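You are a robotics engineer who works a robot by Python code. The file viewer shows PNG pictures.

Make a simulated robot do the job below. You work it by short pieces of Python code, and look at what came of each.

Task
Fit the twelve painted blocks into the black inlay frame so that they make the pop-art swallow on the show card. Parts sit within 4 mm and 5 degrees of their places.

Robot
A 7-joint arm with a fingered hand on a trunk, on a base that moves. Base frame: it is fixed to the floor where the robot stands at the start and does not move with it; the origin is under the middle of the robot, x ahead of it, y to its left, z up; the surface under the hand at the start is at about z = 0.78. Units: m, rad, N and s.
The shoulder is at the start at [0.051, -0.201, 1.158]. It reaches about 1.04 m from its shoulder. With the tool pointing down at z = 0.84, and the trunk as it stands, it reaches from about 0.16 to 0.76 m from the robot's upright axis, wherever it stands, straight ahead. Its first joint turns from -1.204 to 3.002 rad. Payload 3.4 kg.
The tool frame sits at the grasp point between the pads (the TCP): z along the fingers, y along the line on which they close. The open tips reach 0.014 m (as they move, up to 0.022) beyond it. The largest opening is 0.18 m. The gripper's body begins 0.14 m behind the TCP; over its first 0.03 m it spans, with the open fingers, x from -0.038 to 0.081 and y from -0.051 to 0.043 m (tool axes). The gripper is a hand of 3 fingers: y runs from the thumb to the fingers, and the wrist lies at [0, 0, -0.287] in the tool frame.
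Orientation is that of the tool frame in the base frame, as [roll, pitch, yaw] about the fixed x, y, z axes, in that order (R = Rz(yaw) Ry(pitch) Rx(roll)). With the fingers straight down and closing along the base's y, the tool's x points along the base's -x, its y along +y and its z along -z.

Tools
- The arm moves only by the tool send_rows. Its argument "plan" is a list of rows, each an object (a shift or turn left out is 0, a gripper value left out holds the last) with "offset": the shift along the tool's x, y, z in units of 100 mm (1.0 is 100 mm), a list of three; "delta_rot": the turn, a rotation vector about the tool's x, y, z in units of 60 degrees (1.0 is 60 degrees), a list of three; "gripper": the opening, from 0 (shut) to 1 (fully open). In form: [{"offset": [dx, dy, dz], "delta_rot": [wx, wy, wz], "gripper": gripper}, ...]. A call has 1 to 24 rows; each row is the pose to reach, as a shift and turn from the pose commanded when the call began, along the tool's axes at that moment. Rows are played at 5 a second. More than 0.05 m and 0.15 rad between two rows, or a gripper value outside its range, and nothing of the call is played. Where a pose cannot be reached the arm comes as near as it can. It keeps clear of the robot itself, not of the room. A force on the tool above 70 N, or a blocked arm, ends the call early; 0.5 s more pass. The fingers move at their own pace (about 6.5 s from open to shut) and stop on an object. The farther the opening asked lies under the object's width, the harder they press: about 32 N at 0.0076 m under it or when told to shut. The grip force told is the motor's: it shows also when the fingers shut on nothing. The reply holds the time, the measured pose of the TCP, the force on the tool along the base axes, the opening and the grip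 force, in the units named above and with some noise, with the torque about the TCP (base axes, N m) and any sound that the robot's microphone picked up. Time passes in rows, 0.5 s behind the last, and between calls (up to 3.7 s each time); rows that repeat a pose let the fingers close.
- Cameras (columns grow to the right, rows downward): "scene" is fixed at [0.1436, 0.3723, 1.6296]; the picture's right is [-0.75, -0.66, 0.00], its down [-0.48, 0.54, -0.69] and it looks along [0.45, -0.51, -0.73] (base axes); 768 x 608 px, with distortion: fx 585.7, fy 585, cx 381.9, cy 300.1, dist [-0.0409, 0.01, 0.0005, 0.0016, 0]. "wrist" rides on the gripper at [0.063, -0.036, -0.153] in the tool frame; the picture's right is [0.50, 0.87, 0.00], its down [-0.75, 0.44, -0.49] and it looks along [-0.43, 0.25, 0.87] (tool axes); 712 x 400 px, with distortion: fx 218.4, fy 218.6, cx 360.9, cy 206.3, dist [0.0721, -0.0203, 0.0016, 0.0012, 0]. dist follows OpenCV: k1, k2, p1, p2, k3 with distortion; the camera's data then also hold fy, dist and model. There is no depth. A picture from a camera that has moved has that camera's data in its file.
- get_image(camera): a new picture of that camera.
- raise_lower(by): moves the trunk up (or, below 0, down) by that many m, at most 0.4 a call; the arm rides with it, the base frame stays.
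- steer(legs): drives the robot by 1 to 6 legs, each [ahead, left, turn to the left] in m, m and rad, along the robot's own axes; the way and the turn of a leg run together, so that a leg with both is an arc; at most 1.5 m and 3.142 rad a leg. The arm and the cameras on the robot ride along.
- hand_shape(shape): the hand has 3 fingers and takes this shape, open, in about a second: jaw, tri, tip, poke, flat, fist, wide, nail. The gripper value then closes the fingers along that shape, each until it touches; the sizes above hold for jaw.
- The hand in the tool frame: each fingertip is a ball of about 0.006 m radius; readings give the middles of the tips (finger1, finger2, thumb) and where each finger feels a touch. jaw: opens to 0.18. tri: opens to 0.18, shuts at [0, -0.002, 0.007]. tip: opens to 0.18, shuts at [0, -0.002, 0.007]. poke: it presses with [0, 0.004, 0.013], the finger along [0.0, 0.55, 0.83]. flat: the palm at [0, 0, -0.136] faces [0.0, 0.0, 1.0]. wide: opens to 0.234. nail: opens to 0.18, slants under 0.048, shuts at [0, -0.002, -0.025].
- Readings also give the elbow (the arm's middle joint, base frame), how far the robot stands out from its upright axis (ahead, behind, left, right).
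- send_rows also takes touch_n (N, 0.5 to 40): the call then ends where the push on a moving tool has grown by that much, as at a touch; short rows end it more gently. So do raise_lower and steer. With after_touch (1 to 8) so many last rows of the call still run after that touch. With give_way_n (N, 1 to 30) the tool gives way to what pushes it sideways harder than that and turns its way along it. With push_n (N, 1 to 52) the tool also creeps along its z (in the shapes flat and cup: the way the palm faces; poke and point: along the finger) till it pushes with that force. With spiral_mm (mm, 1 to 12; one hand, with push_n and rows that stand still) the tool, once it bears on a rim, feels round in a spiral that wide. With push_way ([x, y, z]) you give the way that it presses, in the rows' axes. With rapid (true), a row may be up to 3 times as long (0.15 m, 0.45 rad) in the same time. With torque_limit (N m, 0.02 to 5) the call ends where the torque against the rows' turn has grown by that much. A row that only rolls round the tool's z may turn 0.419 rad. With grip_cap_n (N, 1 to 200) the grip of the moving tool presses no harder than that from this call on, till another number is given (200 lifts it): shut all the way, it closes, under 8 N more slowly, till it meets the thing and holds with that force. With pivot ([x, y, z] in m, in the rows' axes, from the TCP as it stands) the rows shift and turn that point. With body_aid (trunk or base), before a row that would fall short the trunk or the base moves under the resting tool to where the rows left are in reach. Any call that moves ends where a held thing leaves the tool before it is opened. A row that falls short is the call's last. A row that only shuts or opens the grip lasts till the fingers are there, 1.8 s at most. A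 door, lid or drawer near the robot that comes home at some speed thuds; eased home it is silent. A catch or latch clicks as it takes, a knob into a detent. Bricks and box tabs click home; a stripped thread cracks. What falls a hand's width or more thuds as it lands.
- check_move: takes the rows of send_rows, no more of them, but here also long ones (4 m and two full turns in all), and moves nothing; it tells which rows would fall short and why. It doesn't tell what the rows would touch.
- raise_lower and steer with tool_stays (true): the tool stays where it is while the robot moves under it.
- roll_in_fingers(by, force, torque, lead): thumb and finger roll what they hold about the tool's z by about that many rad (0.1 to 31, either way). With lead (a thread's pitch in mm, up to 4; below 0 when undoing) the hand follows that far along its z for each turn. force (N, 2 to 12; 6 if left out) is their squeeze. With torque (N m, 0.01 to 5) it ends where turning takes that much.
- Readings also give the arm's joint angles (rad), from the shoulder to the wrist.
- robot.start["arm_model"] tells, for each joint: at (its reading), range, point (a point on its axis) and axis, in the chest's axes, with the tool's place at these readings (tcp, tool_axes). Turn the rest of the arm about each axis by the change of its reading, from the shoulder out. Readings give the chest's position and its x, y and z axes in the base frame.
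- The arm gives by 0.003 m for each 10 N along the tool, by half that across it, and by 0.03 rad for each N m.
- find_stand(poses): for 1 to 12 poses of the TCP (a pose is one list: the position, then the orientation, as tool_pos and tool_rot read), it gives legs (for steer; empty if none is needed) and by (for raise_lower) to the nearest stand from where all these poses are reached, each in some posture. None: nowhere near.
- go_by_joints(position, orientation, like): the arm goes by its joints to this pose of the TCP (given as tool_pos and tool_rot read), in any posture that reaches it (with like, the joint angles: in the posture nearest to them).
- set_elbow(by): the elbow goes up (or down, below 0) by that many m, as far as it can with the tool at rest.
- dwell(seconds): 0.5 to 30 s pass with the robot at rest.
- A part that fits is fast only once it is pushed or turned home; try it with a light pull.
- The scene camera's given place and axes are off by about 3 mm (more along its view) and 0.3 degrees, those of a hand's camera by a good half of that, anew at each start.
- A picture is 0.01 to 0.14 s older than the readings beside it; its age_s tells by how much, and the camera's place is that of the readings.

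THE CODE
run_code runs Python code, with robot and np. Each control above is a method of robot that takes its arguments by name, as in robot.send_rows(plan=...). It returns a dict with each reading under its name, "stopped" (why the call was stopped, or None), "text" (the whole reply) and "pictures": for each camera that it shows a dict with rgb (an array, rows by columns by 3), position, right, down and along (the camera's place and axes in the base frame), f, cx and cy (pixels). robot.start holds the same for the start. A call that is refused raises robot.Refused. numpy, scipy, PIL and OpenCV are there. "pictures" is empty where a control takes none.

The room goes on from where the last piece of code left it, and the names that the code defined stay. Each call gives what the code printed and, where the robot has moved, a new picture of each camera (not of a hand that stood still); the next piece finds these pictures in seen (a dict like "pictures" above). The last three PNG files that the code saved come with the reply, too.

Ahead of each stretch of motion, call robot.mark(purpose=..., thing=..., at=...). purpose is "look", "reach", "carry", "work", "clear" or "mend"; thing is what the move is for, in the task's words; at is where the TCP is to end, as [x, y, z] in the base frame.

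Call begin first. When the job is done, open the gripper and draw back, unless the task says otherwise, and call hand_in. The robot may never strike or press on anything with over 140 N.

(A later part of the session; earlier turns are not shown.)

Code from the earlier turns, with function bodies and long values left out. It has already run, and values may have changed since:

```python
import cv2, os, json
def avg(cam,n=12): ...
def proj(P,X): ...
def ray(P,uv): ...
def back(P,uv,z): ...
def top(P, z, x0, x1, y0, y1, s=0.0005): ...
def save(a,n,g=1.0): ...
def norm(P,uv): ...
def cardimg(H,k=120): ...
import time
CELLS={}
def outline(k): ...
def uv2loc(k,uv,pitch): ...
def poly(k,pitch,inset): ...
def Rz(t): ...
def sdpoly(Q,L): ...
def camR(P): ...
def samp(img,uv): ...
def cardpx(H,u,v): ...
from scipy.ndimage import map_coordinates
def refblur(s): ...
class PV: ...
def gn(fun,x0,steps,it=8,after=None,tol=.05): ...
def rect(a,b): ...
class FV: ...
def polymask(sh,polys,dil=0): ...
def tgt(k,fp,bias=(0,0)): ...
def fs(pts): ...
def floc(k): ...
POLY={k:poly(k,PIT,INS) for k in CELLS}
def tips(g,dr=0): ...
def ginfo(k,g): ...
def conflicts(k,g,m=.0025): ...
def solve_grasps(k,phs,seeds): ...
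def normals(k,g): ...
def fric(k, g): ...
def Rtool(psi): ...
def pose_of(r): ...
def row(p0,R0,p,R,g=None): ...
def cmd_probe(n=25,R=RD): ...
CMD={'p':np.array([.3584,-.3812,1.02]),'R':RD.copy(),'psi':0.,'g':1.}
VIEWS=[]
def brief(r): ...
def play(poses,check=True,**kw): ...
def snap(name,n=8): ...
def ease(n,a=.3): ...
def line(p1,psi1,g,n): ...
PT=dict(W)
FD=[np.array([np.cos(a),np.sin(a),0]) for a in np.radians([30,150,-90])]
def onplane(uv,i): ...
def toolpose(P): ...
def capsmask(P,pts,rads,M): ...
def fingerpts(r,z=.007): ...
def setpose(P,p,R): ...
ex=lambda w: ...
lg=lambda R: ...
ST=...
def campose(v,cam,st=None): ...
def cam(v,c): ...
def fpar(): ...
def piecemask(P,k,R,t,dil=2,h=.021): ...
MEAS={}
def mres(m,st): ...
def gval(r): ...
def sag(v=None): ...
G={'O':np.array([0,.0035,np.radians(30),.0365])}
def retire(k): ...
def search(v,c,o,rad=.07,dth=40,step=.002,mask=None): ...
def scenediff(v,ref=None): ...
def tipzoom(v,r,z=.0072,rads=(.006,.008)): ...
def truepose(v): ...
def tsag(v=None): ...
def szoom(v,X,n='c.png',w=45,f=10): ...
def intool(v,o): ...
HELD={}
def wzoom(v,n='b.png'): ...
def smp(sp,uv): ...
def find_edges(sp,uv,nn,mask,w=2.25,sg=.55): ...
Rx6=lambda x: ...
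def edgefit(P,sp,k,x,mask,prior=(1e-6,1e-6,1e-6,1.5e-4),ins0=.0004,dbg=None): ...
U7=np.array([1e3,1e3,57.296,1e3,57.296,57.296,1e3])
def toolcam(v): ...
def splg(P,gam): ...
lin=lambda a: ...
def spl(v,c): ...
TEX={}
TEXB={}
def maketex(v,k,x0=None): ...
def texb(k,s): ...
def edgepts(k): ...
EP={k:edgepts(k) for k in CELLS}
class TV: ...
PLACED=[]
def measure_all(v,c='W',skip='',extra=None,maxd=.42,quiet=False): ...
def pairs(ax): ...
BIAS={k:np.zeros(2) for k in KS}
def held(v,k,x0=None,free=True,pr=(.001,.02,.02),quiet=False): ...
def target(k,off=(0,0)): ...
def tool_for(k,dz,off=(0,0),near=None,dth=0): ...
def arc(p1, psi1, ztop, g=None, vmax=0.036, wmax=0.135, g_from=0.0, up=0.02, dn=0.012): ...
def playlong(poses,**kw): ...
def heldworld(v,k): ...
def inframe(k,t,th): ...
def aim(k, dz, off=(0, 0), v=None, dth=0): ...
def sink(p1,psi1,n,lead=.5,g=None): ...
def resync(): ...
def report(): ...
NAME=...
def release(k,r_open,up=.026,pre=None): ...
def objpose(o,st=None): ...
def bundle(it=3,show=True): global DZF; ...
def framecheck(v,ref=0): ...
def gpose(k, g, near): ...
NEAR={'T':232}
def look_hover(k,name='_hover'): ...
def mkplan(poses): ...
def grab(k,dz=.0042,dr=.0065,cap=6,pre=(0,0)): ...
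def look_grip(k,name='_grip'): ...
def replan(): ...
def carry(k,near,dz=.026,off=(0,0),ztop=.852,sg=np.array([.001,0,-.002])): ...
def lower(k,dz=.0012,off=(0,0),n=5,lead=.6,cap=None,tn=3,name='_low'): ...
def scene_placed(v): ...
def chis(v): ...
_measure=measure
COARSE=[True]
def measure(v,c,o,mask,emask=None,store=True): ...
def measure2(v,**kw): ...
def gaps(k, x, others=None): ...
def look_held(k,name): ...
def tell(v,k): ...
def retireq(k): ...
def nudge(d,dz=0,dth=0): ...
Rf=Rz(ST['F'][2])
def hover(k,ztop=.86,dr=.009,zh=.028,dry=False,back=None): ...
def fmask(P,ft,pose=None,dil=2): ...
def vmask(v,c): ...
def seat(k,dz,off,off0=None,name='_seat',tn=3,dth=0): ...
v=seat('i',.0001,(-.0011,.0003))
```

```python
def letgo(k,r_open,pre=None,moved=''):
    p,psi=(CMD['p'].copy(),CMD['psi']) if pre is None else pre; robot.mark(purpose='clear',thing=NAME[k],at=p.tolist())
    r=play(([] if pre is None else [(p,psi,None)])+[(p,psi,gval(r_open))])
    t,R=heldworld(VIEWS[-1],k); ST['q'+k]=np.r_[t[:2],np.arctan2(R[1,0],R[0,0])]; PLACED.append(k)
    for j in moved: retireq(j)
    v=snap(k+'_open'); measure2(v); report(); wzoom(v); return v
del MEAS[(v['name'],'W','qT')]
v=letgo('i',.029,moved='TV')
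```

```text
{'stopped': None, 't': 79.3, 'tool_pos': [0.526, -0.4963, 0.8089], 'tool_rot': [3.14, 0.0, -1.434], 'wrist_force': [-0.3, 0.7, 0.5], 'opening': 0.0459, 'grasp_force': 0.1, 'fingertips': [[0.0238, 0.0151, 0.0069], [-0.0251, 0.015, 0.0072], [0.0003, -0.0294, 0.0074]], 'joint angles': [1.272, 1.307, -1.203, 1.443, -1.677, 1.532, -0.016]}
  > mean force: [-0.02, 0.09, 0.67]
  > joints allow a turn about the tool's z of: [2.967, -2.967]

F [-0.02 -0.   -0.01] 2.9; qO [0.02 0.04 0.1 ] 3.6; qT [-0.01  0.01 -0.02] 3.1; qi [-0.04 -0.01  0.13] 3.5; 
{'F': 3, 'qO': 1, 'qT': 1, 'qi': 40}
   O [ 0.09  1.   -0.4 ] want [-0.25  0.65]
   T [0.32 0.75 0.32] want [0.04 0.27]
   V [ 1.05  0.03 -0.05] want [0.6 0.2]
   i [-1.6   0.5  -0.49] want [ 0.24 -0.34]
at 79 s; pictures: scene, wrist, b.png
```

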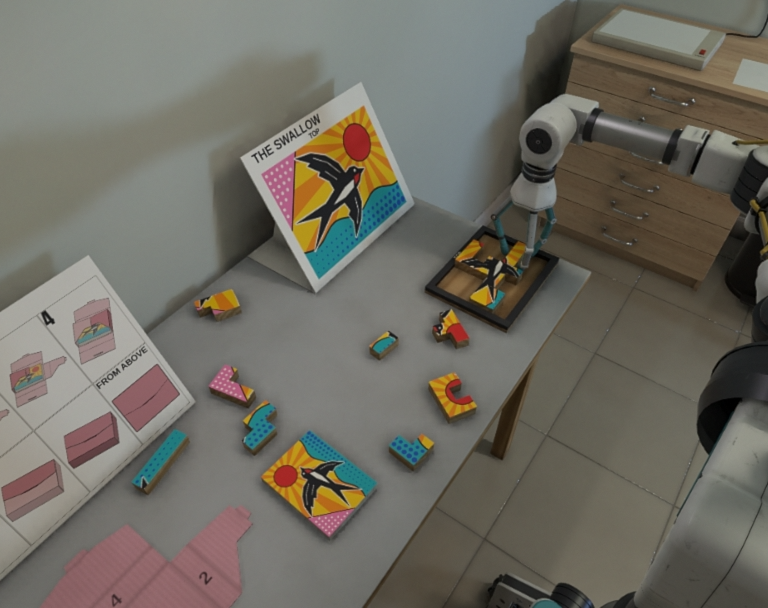

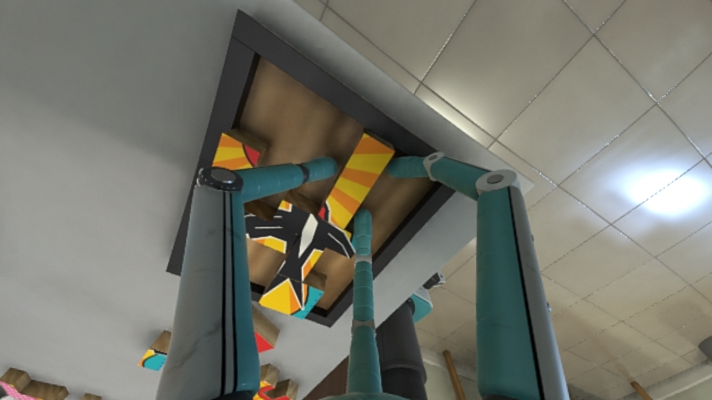

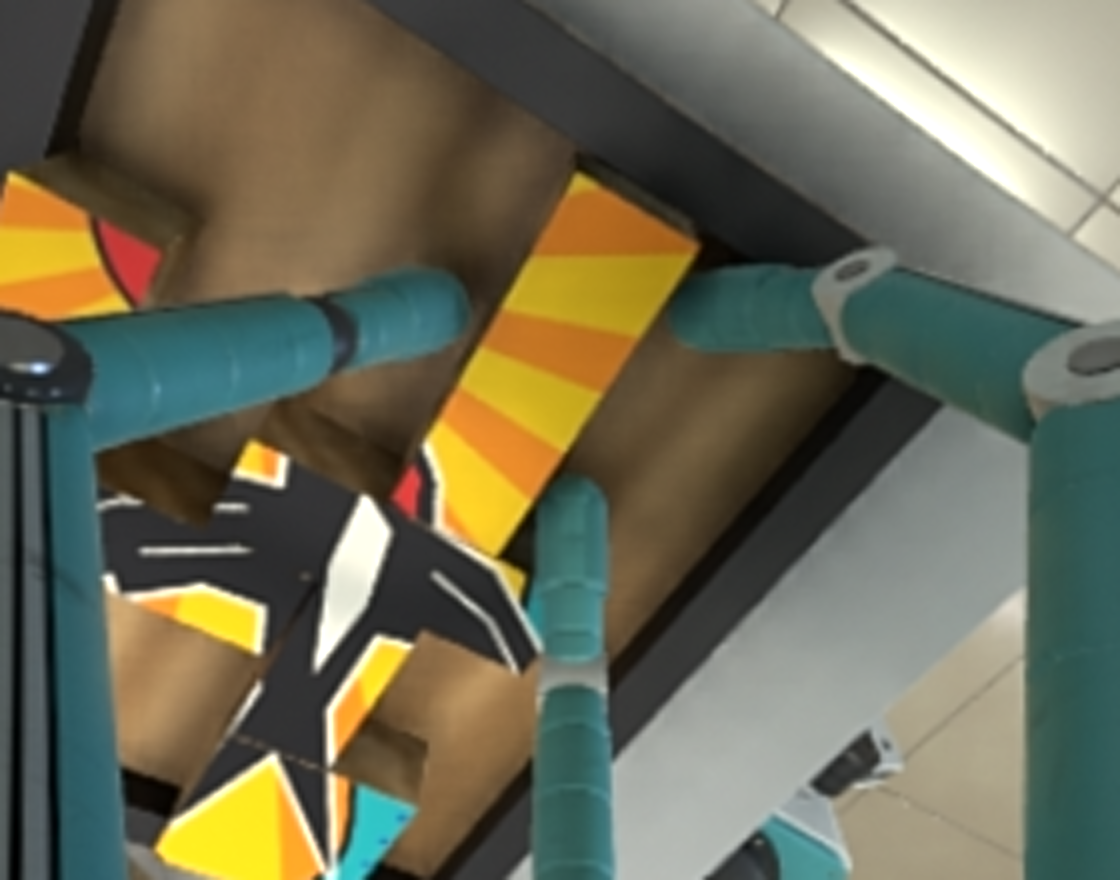

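```python
x0=intool(v,'qi'); print((x0*U7[:6]).round(2)); x=held(v,'i',x0,pr=(.01,.1,.1)); save(v['heldimg'],'a.png')
print((edgefit(toolcam(v),spl(v,'W'),'i',x0,fmask(v['W'],v['r']['fingertips'],dil=0)&False,ins0=.00035,dbg=1)*U7).round(2))
def ftop(v,c='W',z=None,s=.0002,draw=True,box=(.095,.121)):
    F=ST['F']; a,b=np.meshgrid(np.arange(box[0],-box[0],-s),np.arange(box[1],-box[1],-s),indexing='ij'); z=ST['zt'].sum() if z is None else z
    X=np.stack([a,b,0*a],-1)@Rz(F[2]).T+[F[0],F[1],z]; P=cam(v,c); d=X-P['position']; q=proj(P,X).astype(np.float32); q[np.linalg.norm(d,axis=-1)>2.2*(d@P['along'])]=-9
    im=cv2.remap(P['rgb'],q[...,0],q[...,1],cv2.INTER_CUBIC)*1.4
    if draw:
        for k in PLACED:
            x=inframe(k,ST['q'+k],ST['q'+k][2]); L=POLY[k]@Rz(x[2])[:2,:2].T+floc(k)+x[:2]
            for p in L: cv2.circle(im,(int(round((box[1]-p[1])/s)),int(round((box[0]-p[0])/s))),2,(0,255,0),-1)
    return im
save(ftop(v),'b.png'); szoom(v,objpose('qi')[0])
```

```text
[  1.05  -8.59 -92.47  -1.58  -0.11  -0.17]
held i [ -0.63  -9.45 -91.96   2.58  -4.99   6.1 ] 3.4
   edges [(88, 0.0), (10, -0.16), (93, 0.0), (28, 0.0)]
[  0.98  -7.88 -90.07  -1.58  -0.11  -0.17   0.35]
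at 79 s; pictures: a.png, b.png, c.png
```

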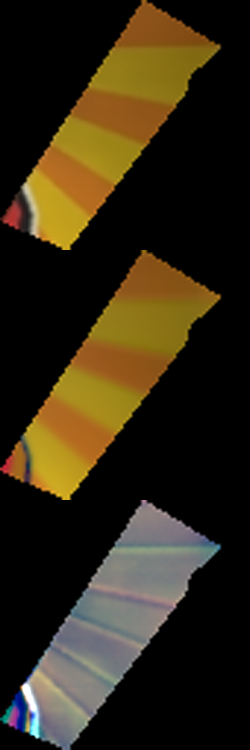

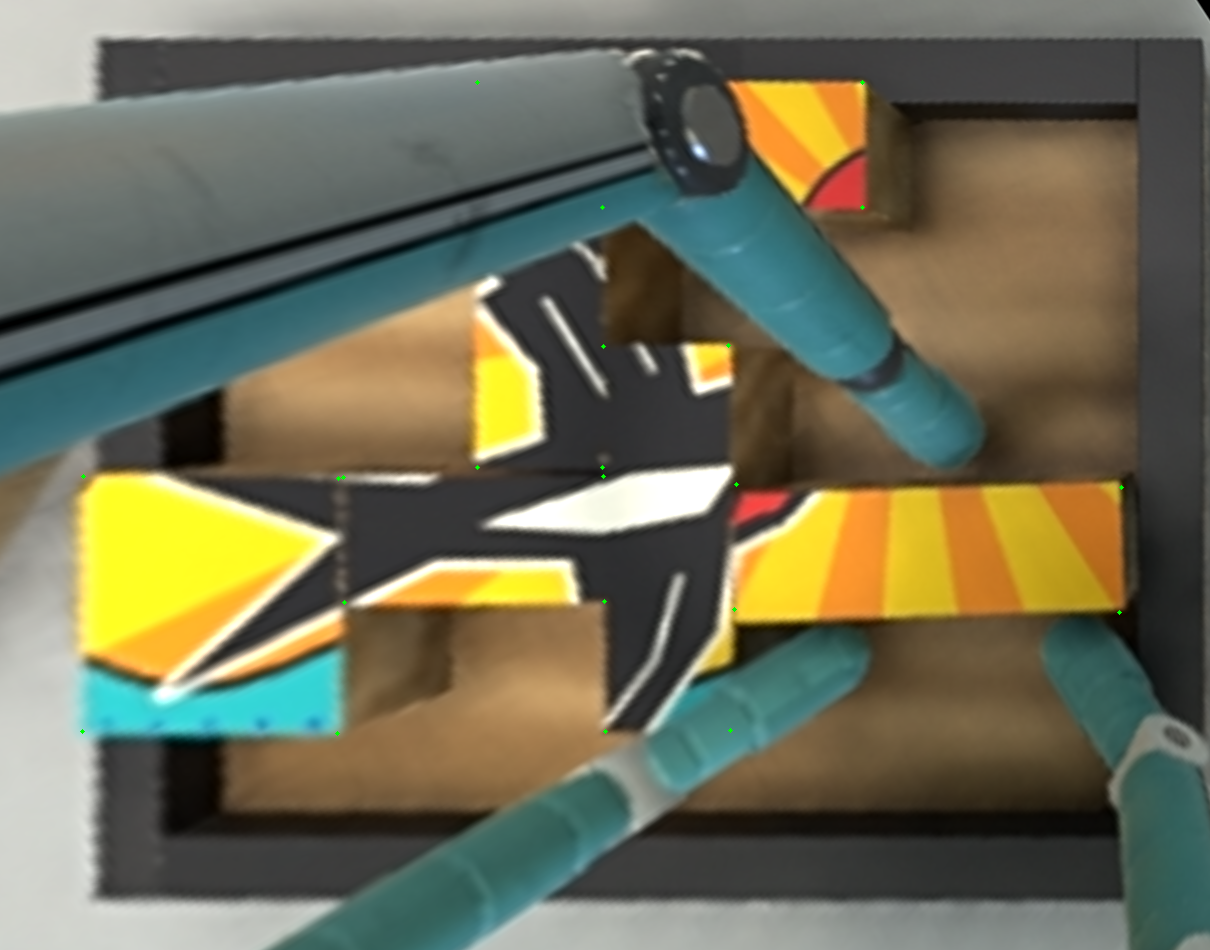

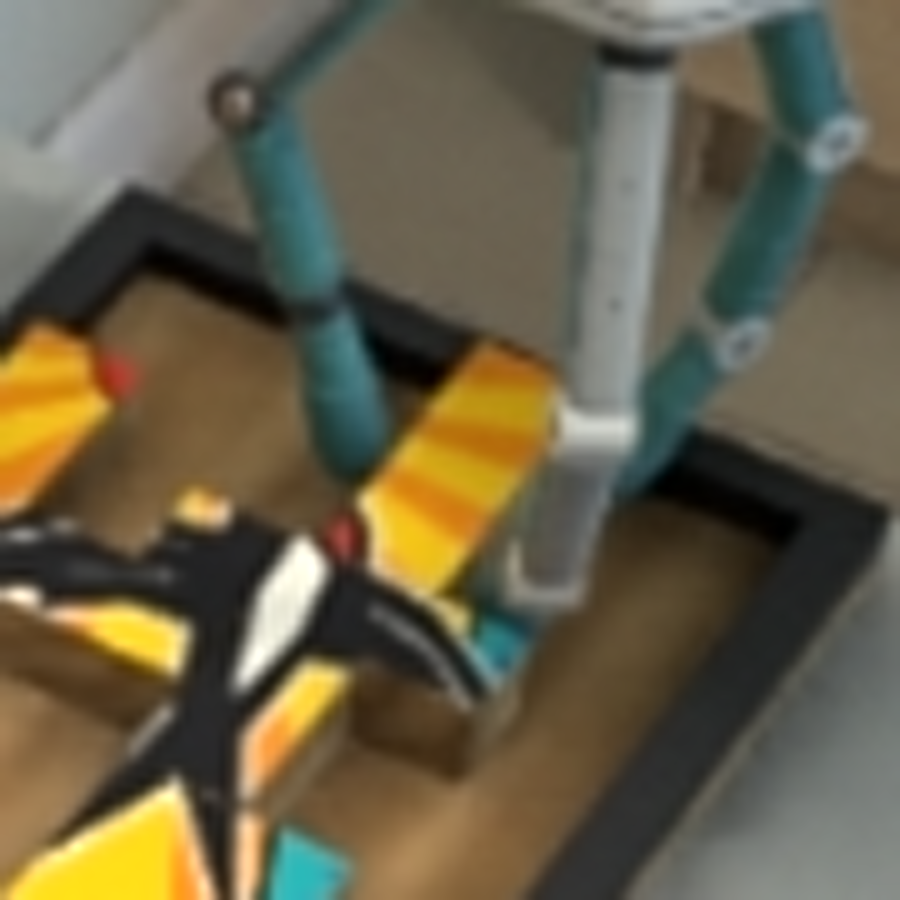

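```python
def _res(s,R,t,pitch=.026,inset=.00035,h=0):
    u,vv=s.uv(R,t); tex=np.stack([map_coordinates(s.ref[...,c],[vv,u],order=1,mode='nearest',output=float) for c in range(3)],-1)/50
    q=s.d[:,:2]-s.d[:,:2].mean(0); q=q/(q.std()+1e-9); pr=[]; n=(s.w**2).sum()
    for c in range(3):
        A=np.c_[tex,np.ones(len(u)),tex[:,c:c+1]*q,tex[:,c:c+1]*q*q,tex[:,c]*q[:,0]*q[:,1]]; Aw=A*s.w[:,None]; e=(Aw[:,c]**2).sum()
        rg=np.r_[[.05*n]*3,.02*n,[.01*e]*2,[.05*e]*3]; rg[c]=0
        pr.append(A@np.linalg.solve(Aw.T@Aw+np.diag(rg+1e-3),Aw.T@(s.obs[:,c]*s.w)))
    s.pred=np.stack(pr,1)
    s.re=((proj(setpose(s.P,s.pc,s.Rc),(s.pts-s.ns*inset)@R.T+t)-s.tg)*s.nn).sum(1)/s.sd
    return np.r_[((s.pred-s.obs)*s.w[:,None]).ravel(),8*s.re*s.we]
TV.res=_res
def coarse_pose(P,k,R,t,mask,rad=.004,dth=4):
    # brute-force match of the paint and the outline
    uv=np.array([(a+i,b+j) for a,b in CELLS[k] for i in np.linspace(.07,.93,14) for j in np.linspace(.07,.93,14)]); ii=(np.int32(uv[:,1]*120),np.int32(uv[:,0]*120))
    col=np.sqrt(texb(k,4)[ii].clip(0)); L=np.c_[uv2loc(k,uv,.026),np.zeros(len(uv))]; hh,ww=mask.shape
    q=np.int32(proj(P,L@R.T+t)+.5); ok=(q[:,0]>4)&(q[:,0]<ww-5)&(q[:,1]>4)&(q[:,1]<hh-5); ok[ok]=~mask[q[ok,1],q[ok,0]]
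    if k in TEX: ok&=TEX[k][1][ii]
    if ok.sum()<100: return np.zeros(3)
    L=L[ok]; col=col[ok].astype(np.float32); im=cv2.GaussianBlur(P['rgb'],(0,0),.7)/16; ax=np.arange(-rad,rad+1e-9,.0005); D=np.stack(np.meshgrid(ax,ax,[0]),-1).reshape(-1,3); best=(1e9,)
    for th in np.radians(np.arange(-dth,dth+.1,1)):
        X=L@Rz(th).T@R.T+t; q0=proj(P,X); Jx=(proj(P,X+[1e-3,0,0])-q0)*1e3; Jy=(proj(P,X+[0,1e-3,0])-q0)*1e3
        q=(q0+D[:,0,None,None]*Jx+D[:,1,None,None]*Jy).astype(np.float32); ob=cv2.remap(im,q[...,0],q[...,1],cv2.INTER_LINEAR)
        g=(ob*col).sum(1,keepdims=True)/(col*col).sum(0); e=((ob/g-col)**2).mean((1,2)); i=e.argmin()
        if e[i]<best[0]: best=(e[i],np.r_[D[i,:2],th])
    return best[1]
def held(v,k,x0=None,free=True,pr=(.001,.015,.015),quiet=False):
    P=toolcam(v); mk=fmask(v['W'],v['r']['fingertips'],dil=0); x=np.array((x0 if x0 is not None else HELD[k])[:6]); xp=x.copy(); xp[4:]*=.5
    x[:3]+=coarse_pose(P,k,Rx6(x),x[[0,1,3]],mk,.008,6)
    for bl,fr in ((.7,False),(0,True),(0,True),(0,True)):
        pv=TV(P,spl(v,'W'),k,Rx6(x),x[[0,1,3]],mk,mk,True,bl); n=6 if (free and fr) else 3
        def f(y):
            z=np.r_[y,x[n:]]; return np.r_[pv.res(Rx6(z),z[[0,1,3]]),25*(z[3:]-xp[3:])/pr]
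        y,cov,e=gn(f,x[:n],np.array([1e-4,1e-4,1e-3,1e-4,1e-3,1e-3])[:n],after=pv.rew,it=12); x[:n]=y
    if not quiet: print('held',k,(x*U7[:6]).round(2),round(e,1),'edge pts',int((np.abs(pv.re)<2).sum()),'/',len(EP[k][0]),'outline only:',((edgefit(P,spl(v,'W'),k,x,mk,ins0=.00035)[:3]-x[:3])*U7[:3]).round(2))
    v['heldimg']=pv.show(250); return x
import inspect
def measure(v,c,o,mask,emask=None,store=True):
    if o=='F' or (c=='S' and o[0]!='q'): return _measure(v,c,o,mask,emask,store,COARSE[0])
    old=ST[o].copy(); P=cam(v,c); t,R=objpose(o); d=t-P['position']
    if np.linalg.norm(d)>2.0*(d@P['along']): return None
    if COARSE[0]: ST[o]=old+coarse_pose(P,o[1],R,t,mask)
    try: return _measure(v,c,o,mask,emask,store,False)
    finally: ST[o]=old
_init=TV.__init__
def _init2(s,P,sp,k,R,t,mask,emask,edges=True,blur=0): _init(s,P,sp,k,R,t,mask,emask,True,blur)
TV.__init__=_init2
t0=time.time(); measure2(v); report(); print(time.time()-t0)
for w in VIEWS[-4:]: held(w,'i')
```

```text
F [-0.03  0.02 -0.01] 2.9; qO [0.01 0.   0.1 ] 3.8; qT [-0.01  0.   -0.01] 3.3; qi [ 0.   -0.01 -0.02] 4.1; 
{'F': 3, 'qO': 1, 'qT': 1, 'qi': 4}
   O [ 0.09  1.   -0.4 ] want [-0.25  0.65]
   T [0.32 0.76 0.29] want [0.04 0.27]
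   V [ 1.05  0.03 -0.05] want [0.6 0.2]
   i [-2.34  0.44  2.01] want [ 0.24 -0.34]
3.3671979904174805
held i [  0.22  -8.16 -89.63  -0.94  -0.17   0.88] 4.2 edge pts 88 / 242 outline only: [ 0.26 -0.08 -0.11]
held i [  0.32  -8.14 -89.59  -1.1   -0.05   1.1 ] 4.3 edge pts 101 / 242 outline only: [ 0.16 -0.05 -0.1 ]
held i [  0.59  -7.88 -89.61  -1.26  -0.     1.06] 4.2 edge pts 120 / 242 outline only: [ 0.06 -0.01 -0.02]
held i [  0.82  -7.95 -89.9   -1.07  -1.03   0.57] 4.1 edge pts 163 / 242 outline only: [-0.01 -0.01 -0.04]
at 79 s; pictures: none, as the robot has not moved
```

```python
def push(k,steps,moved=None,purpose='work',g=None):
    ps=[nudge(s[:2],s[2],s[3]) for s in steps]; robot.mark(purpose=purpose,thing=NAME[k],at=ps[-1][0].tolist())
    r=play([(p,psi,g) for p,psi in ps])
    for j in (moved or k): retireq(j)
    v=snap(k+'_push%d'%len(VIEWS)); measure2(v); report(); wzoom(v); return v
v=push('i',[(.002,0,0,-1.2),(.005,0,0,-2),(.0066,0,0,-2),(.0075,0,0,-2)],'iT','mend')
```

```text
{'stopped': None, 't': 80.5, 'tool_pos': [0.5327, -0.4949, 0.8075], 'tool_rot': [3.138, 0.0, -1.47], 'wrist_force': [-0.4, 0.4, -0.4], 'opening': 0.0468, 'grasp_force': 0.0, 'fingertips': [[0.0238, 0.0151, 0.0069], [-0.0251, 0.015, 0.0072], [0.0002, -0.0294, 0.0069]], 'joint angles': [1.276, 1.286, -1.201, 1.415, -1.682, 1.538, 0.009]}
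  > joints allow a turn about the tool's z of: [2.967, -2.967]

F [ 0.02  0.13 -0.02] 3.0; pt [-0.28 -0.15 -0.  ] 5.0; qO [-0.07 -0.12  0.09] 3.8; qT [-0.01 -0.04 -0.02] 3.3; qi [ 0.   -0.02 -0.06] 3.9; 
{'F': 4, 'pt': 4, 'qO': 1, 'qT': 2, 'qi': 10}
   O [ 0.09  0.99 -0.4 ] want [-0.25  0.65]
   T [0.29 0.76 0.24] want [0.04 0.27]
   V [ 1.04 -0.05 -0.05] want [0.6 0.2]
   i [ 1.41  0.42 -0.01] want [ 0.24 -0.34]
at 81 s; pictures: scene, wrist, b.png
```

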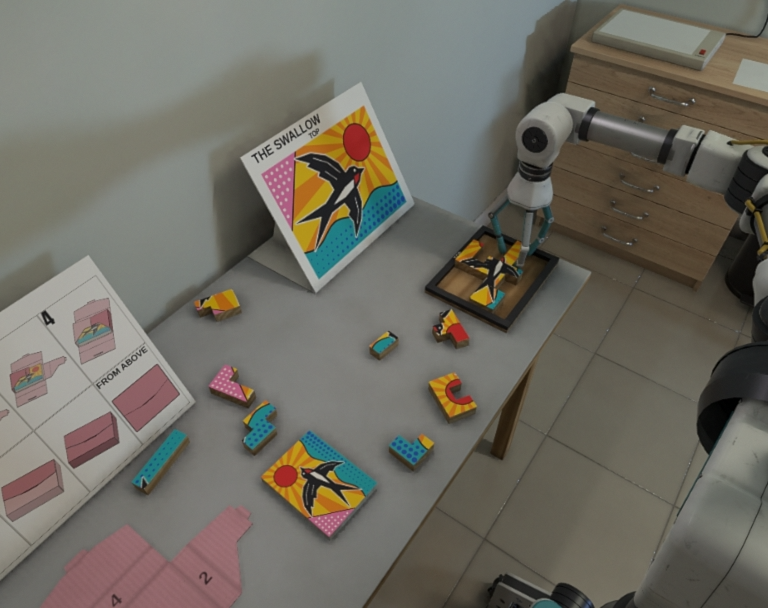

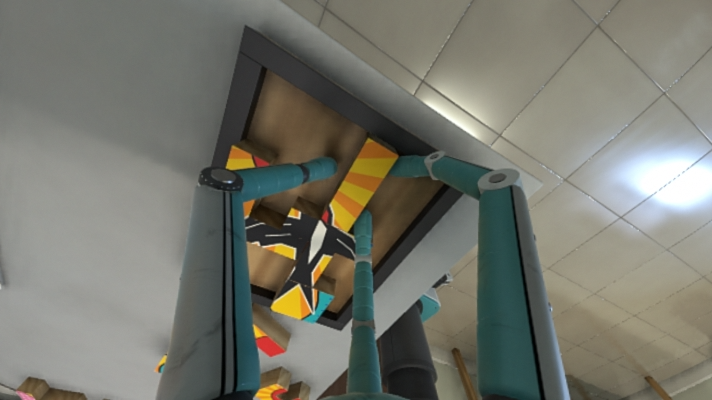

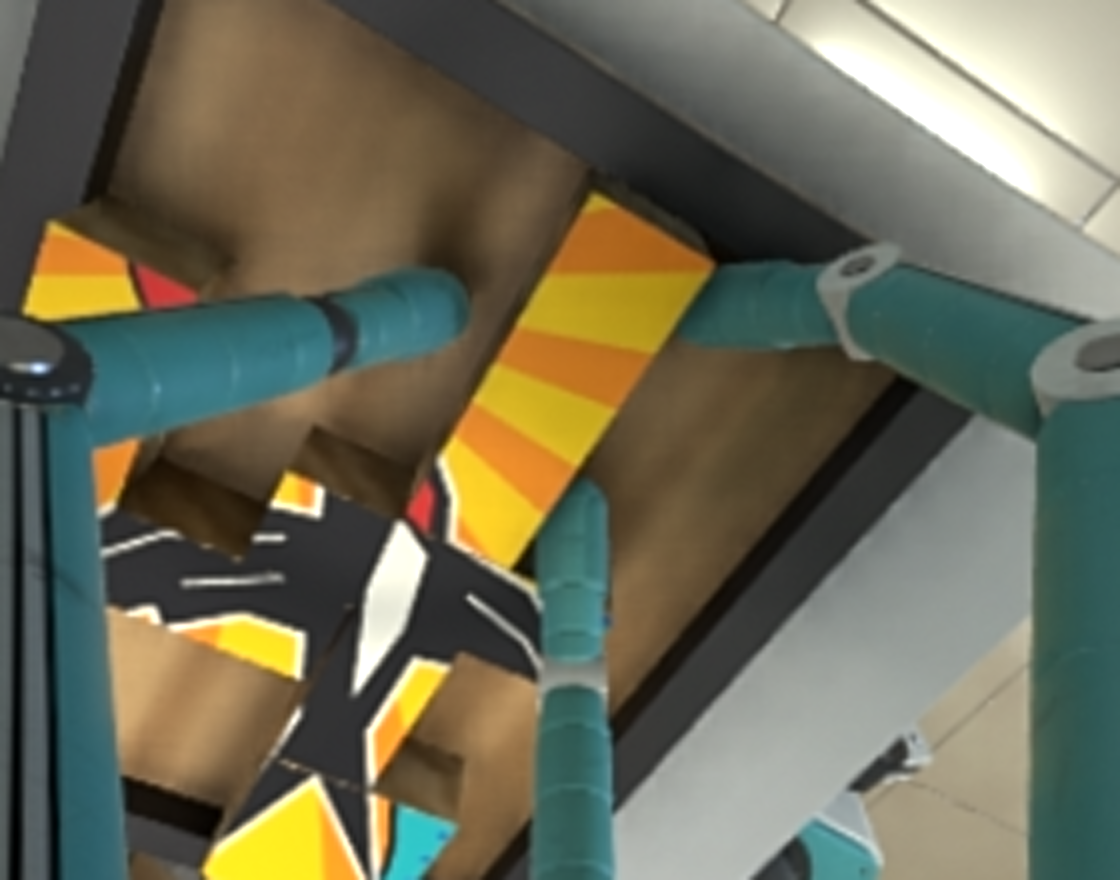

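```python
G['U']=np.array([.02305,-.00745,np.radians(135),.0205]); NEAR['U']=21
v=hover('U',back=Rf@[-.003,0,.001],dr=.008)
scene_placed(v)
```

```text
19 20.0 every row is in reach
{'stopped': None, 't': 84.9, 'tool_pos': [0.4082, -0.1097, 0.8274], 'tool_rot': [3.138, 0.0, -2.794], 'wrist_force': [0.0, -0.1, 0.3], 'opening': 0.0441, 'grasp_force': 0.0, 'fingertips': [[0.0253, 0.0144, 0.0072], [-0.0248, 0.0137, 0.0069], [0.0003, -0.0284, 0.0067]], 'joint angles': [1.318, 0.784, -1.269, 2.101, -1.772, 1.735, 2.485]}
  > joints allow a turn about the tool's z of: [0.524, -5.411]
search 44.3 [0. 0. 0.]
F [ 0.78 -1.14  0.17] 2.7; pt [ 0.34 -1.05  0.04] 2.6; pU [-0.08 -0.84 -0.  ] 1.4; pl [-0.38 -0.65  0.33] 1.6; 
   edges [(61, 0.04), (25, -0.04), (28, -0.11), (4, -0.04), (4, -0.25), (14, 0.06), (16, 0.17), (93, -0.0)]
tex U [ 0.01 -0.02 -0.08  0.   -0.   -0.    0.35]

sag [-0.3  0.9 -0.9  1.5  1.1 -3.1]
at 85 s; pictures: scene, wrist, a.png, b.png
```

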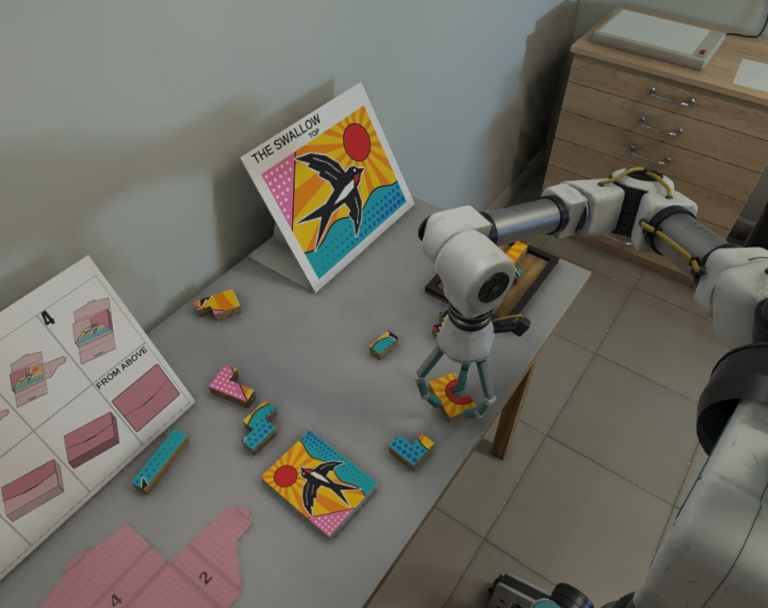

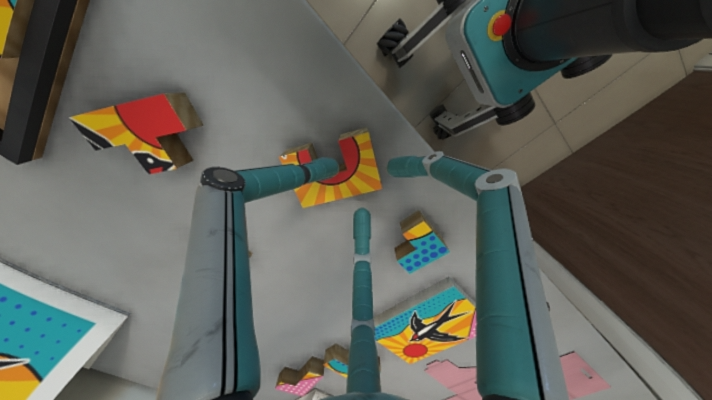

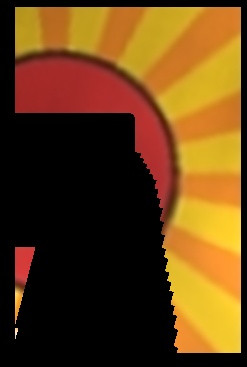

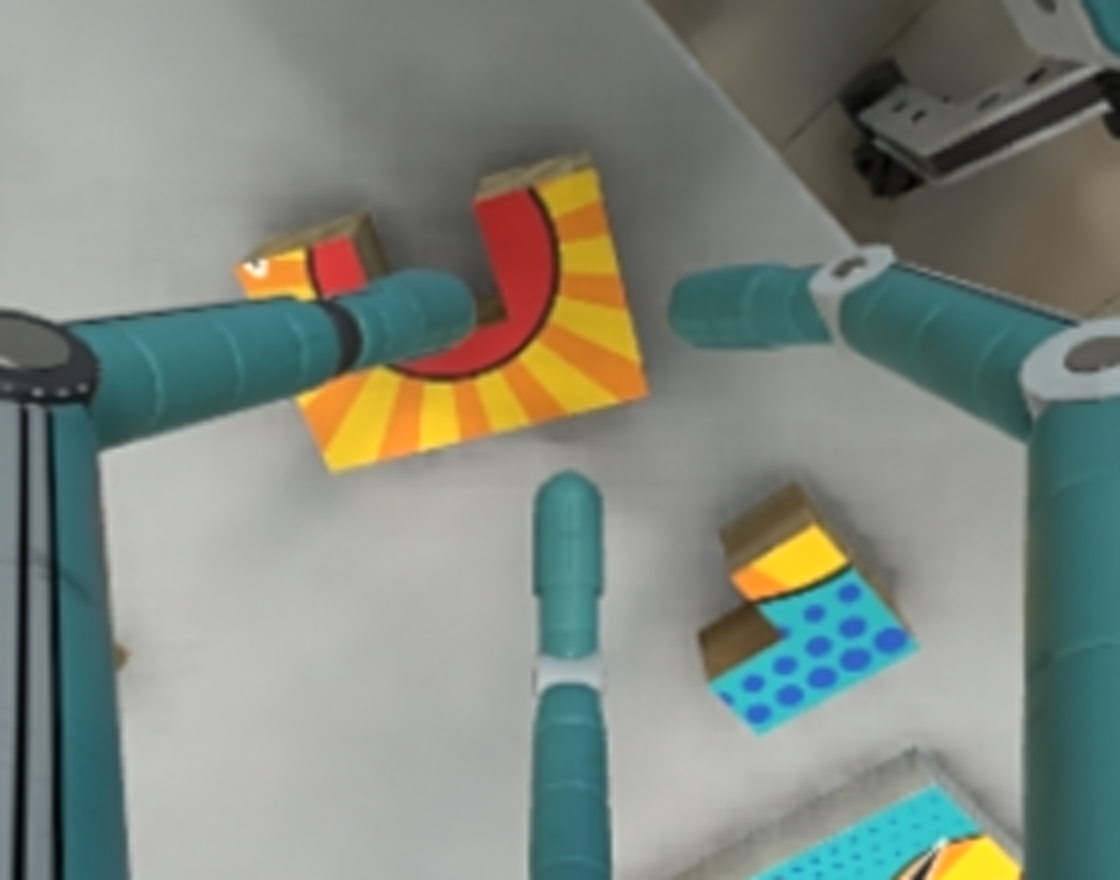

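```python
def filltex(w,k):
    T0,g0=TEX[k]; maketex(w,k); T1,g1=TEX[k]; ov=(g0&g1).astype(np.float32)[...,None]; B=lambda a:cv2.GaussianBlur(a,(0,0),45)
    T1=T1*(B(T0*ov)+1e-4)/(B(T1*ov)+1e-4); T=np.where(g0[...,None],T0,T1); g=g0|g1
    from scipy.ndimage import distance_transform_edt
    i=distance_transform_edt(~g,return_distances=False,return_indices=True); TEX[k]=(T[i[0],i[1]].astype(np.float32),g); TEXB.clear()
byname=lambda n:[w for w in VIEWS if w['name']==n][0]
filltex(byname('V_grip'),'U'); filltex(byname('T_grip'),'V')
save(sum(np.sqrt(T/64)*128*g[...,None] for T,g in TEX.values()),'a.png',1.3)
v=grab('U',dz=.0047,dr=.008,cap=8)
```

```text
edges [(61, 0.12), (27, 0.06), (27, 0.18), (28, -0.22), (18, -0.06), (34, 0.04), (93, -0.02)]
tex U [-0.04  0.01  0.05  0.    0.    0.    0.3 ]
   edges [(86, 0.0), (28, -0.01), (43, -0.1), (14, -0.03)]
tex V [ 0.12  0.07 -0.06 -0.    0.    0.    0.46]
{'stopped': None, 't': 87.1, 'tool_pos': [0.4082, -0.1099, 0.8019], 'tool_rot': [3.138, 0.0, -2.794], 'wrist_force': [-1.5, -0.5, -1.2], 'opening': 0.0308, 'grasp_force': 7.9, 'fingertips': [[0.0167, 0.0096, 0.0064], [-0.0183, 0.0102, 0.0074], [0.0, -0.0198, 0.0072]], 'joint angles': [1.279, 0.789, -1.29, 2.087, -1.82, 1.698, 2.466]}
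  > mean force: [0.1, -0.26, 0.46]
  > touch: [[0.014, 0.0066, 0.0065], [-0.0152, 0.0069, 0.007], [0.0005, -0.0171, 0.007]]
  > joints allow a turn about the tool's z of: [0.524, -5.411]

sag [ 0.5  0.9 -2.2  1.9  1.1 -6.1]
was  U [ 10.36 -21.24 135.16  -3.41  -0.12  -0.02]
held U [ 10.8  -21.88 134.58  -2.94   0.18   0.31] 2.9 edge pts 160 / 355 outline only: [-0.01 -0.03 -0.05]
held U [ 11.01 -21.8  134.48  -3.41  -0.12  -0.02] 2.9 edge pts 159 / 355 outline only: [-0.05 -0.02 -0.08]
at 87 s; pictures: scene, wrist, a.png, b.png
```

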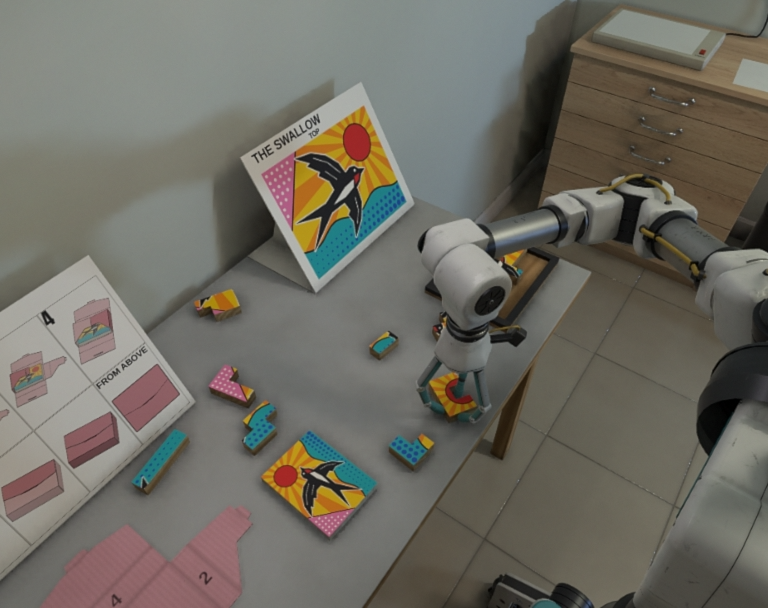

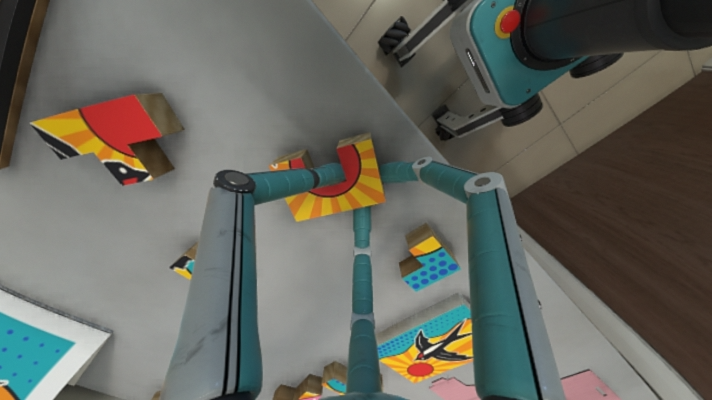

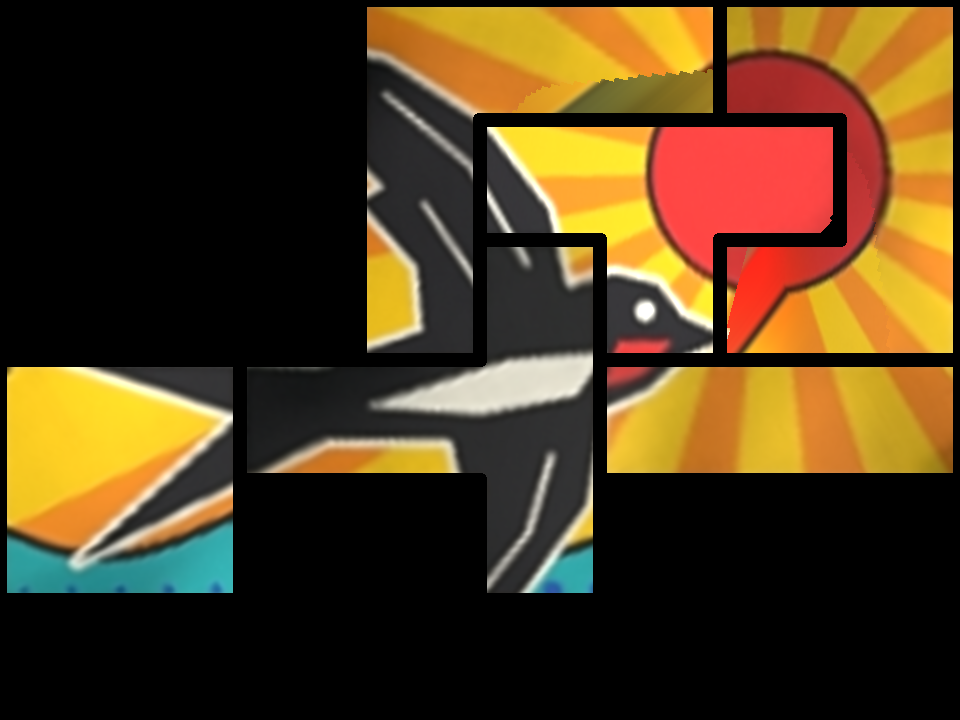

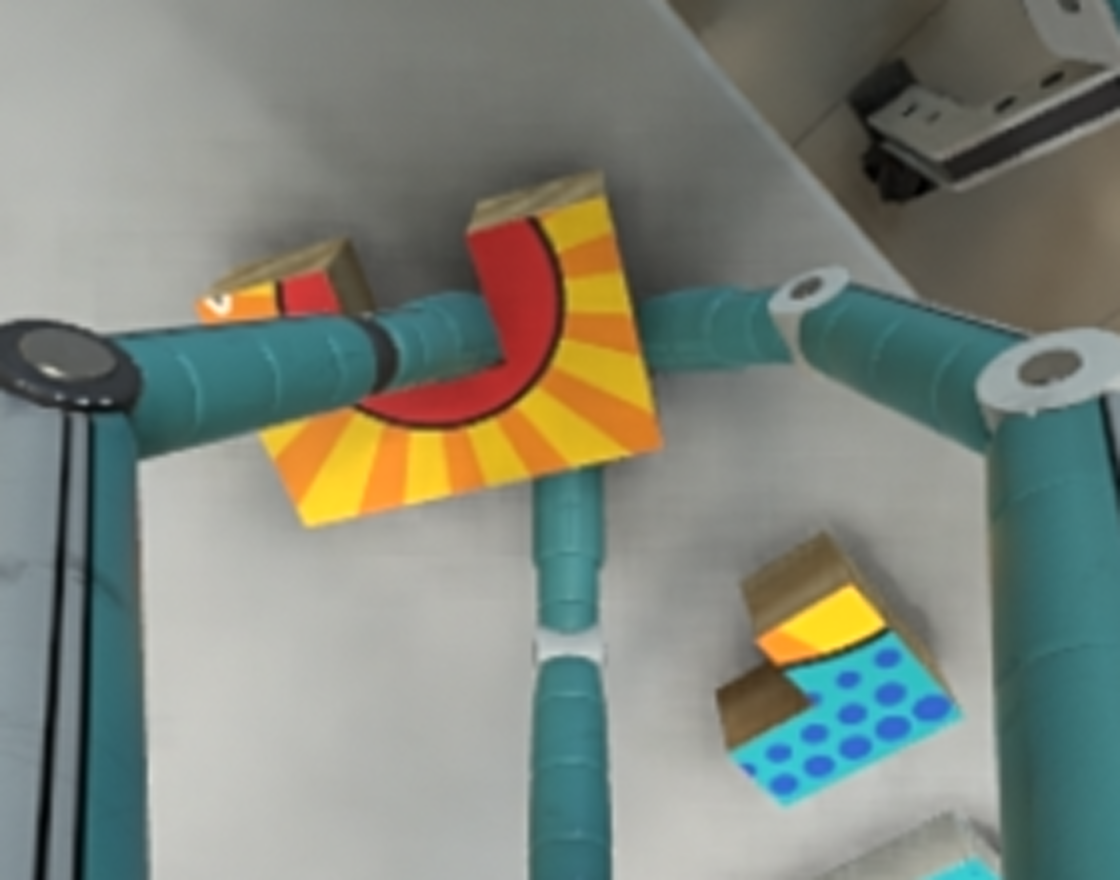

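```python
_fmask=fmask
def fmask(P,ft,pose=None,dil=2):
    M=_fmask(P,ft,pose,dil); M[:3]=M[-3:]=True; M[:,:3]=M[:,-3:]=True; return M
maketex(byname('U_hover'),'U'); filltex(byname('T_hover'),'U'); maketex(byname('V_hover'),'V'); filltex(byname('T_grip'),'V')
save(sum(np.sqrt(T/64)*128*g[...,None] for T,g in TEX.values()),'a.png',1.3)
BIAS['U']=np.array([.0006,-.0006])
v=carry('U',231,dz=.029,off=(.0017,-.0007),sg=np.array([.0008,-.0007,-.0008]),ztop=.855)
report()
```

```text
edges [(61, 0.04), (24, -0.02), (28, -0.11), (4, -0.04), (4, -0.25), (14, 0.06), (16, 0.17), (93, -0.0)]
tex U [ 0.01 -0.01 -0.07  0.   -0.   -0.    0.35]
   edges [(27, 0.16), (26, 0.05), (27, 0.46), (28, -0.18), (28, 0.06), (18, 0.08), (61, 0.02), (85, -0.02)]
tex U [ 0.05  0.12  0.04  0.   -0.   -0.    0.24]
   edges [(88, 0.02), (79, -0.0), (28, 0.2), (34, -0.04), (5, -0.0), (10, 0.14)]
tex V [ 0.   -0.05 -0.02  0.   -0.   -0.    0.3 ]
   edges [(85, 0.0), (28, -0.02), (43, -0.1), (12, -0.04)]
tex V [ 0.12  0.07 -0.06 -0.    0.    0.    0.46]
35 231.3 every row is in reach
{'stopped': None, 't': 91.3, 'tool_pos': [0.513, -0.311, 0.8538], 'tool_rot': [-3.136, -0.005, -0.94], 'wrist_force': [-0.6, 0.3, -0.8], 'opening': 0.0314, 'grasp_force': 7.9, 'fingertips': [[0.0167, 0.0096, 0.0064], [-0.0179, 0.0093, 0.0062], [0.0002, -0.0203, 0.0056]], 'joint angles': [1.386, 1.129, -1.234, 1.77, -1.686, 1.663, -0.017]}
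  > touch: [[0.0142, 0.0076, 0.0071], [-0.0148, 0.0069, 0.0062], [-0.0002, -0.0172, 0.0071]]
  > joints allow a turn about the tool's z of: [2.967, -2.967]
{'stopped': None, 't': 95.3, 'tool_pos': [0.6143, -0.5102, 0.839], 'tool_rot': [3.141, 0.0, 0.892], 'wrist_force': [-0.6, 0.1, -0.1], 'opening': 0.0319, 'grasp_force': 7.8, 'fingertips': [[0.0178, 0.0085, 0.0065], [-0.0179, 0.0093, 0.0062], [-0.0006, -0.0215, 0.007]], 'joint angles': [1.457, 1.086, -1.279, 1.073, -1.712, 1.604, -2.494]}
  > touch: [[0.0146, 0.006, 0.0079], [-0.0147, 0.0063, 0.0061], [-0.0005, -0.018, 0.0071]]
  > joints allow a turn about the tool's z of: [5.411, -0.349]
held U [ 10.29 -23.13 135.01  -1.87   0.23   0.27] 3.1 edge pts 140 / 355 outline only: [-0.08  0.1  -0.06]

F [-0.    0.01 -0.01] 2.2; qT [ 0.   -0.   -0.07] 2.7; qV [-0.03 -0.05 -0.08] 3.1; qi [-0.02  0.03 -0.04] 2.7; 
{'F': 8, 'qT': 0, 'qV': 2, 'qi': 2}
sag [ 0.2 -1.4 -1.   3.6  0.6 -5.1] | foot (up,left,deg) [ 1.39 -0.29  0.24] top [ 1.26 -0.38] want [ 0.6 -0.6] 
foot above floor 30.37 30.1 30.7 tilt [ 0.27 -0.31] gaps {'dni': 0.56, 'lfV': 0.82, 'rt#': 0.5, 'up#': -0.54}
   O [ 0.08  0.99 -0.4 ] want [-0.25  0.65]
   T [0.28 0.73 0.22] want [0.04 0.27]
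   V [ 0.97 -0.05  0.08] want [0.6 0.2]
   i [ 1.4   0.44 -0.03] want [ 0.24 -0.34]
at 95 s; pictures: scene, wrist, a.png, b.png
```

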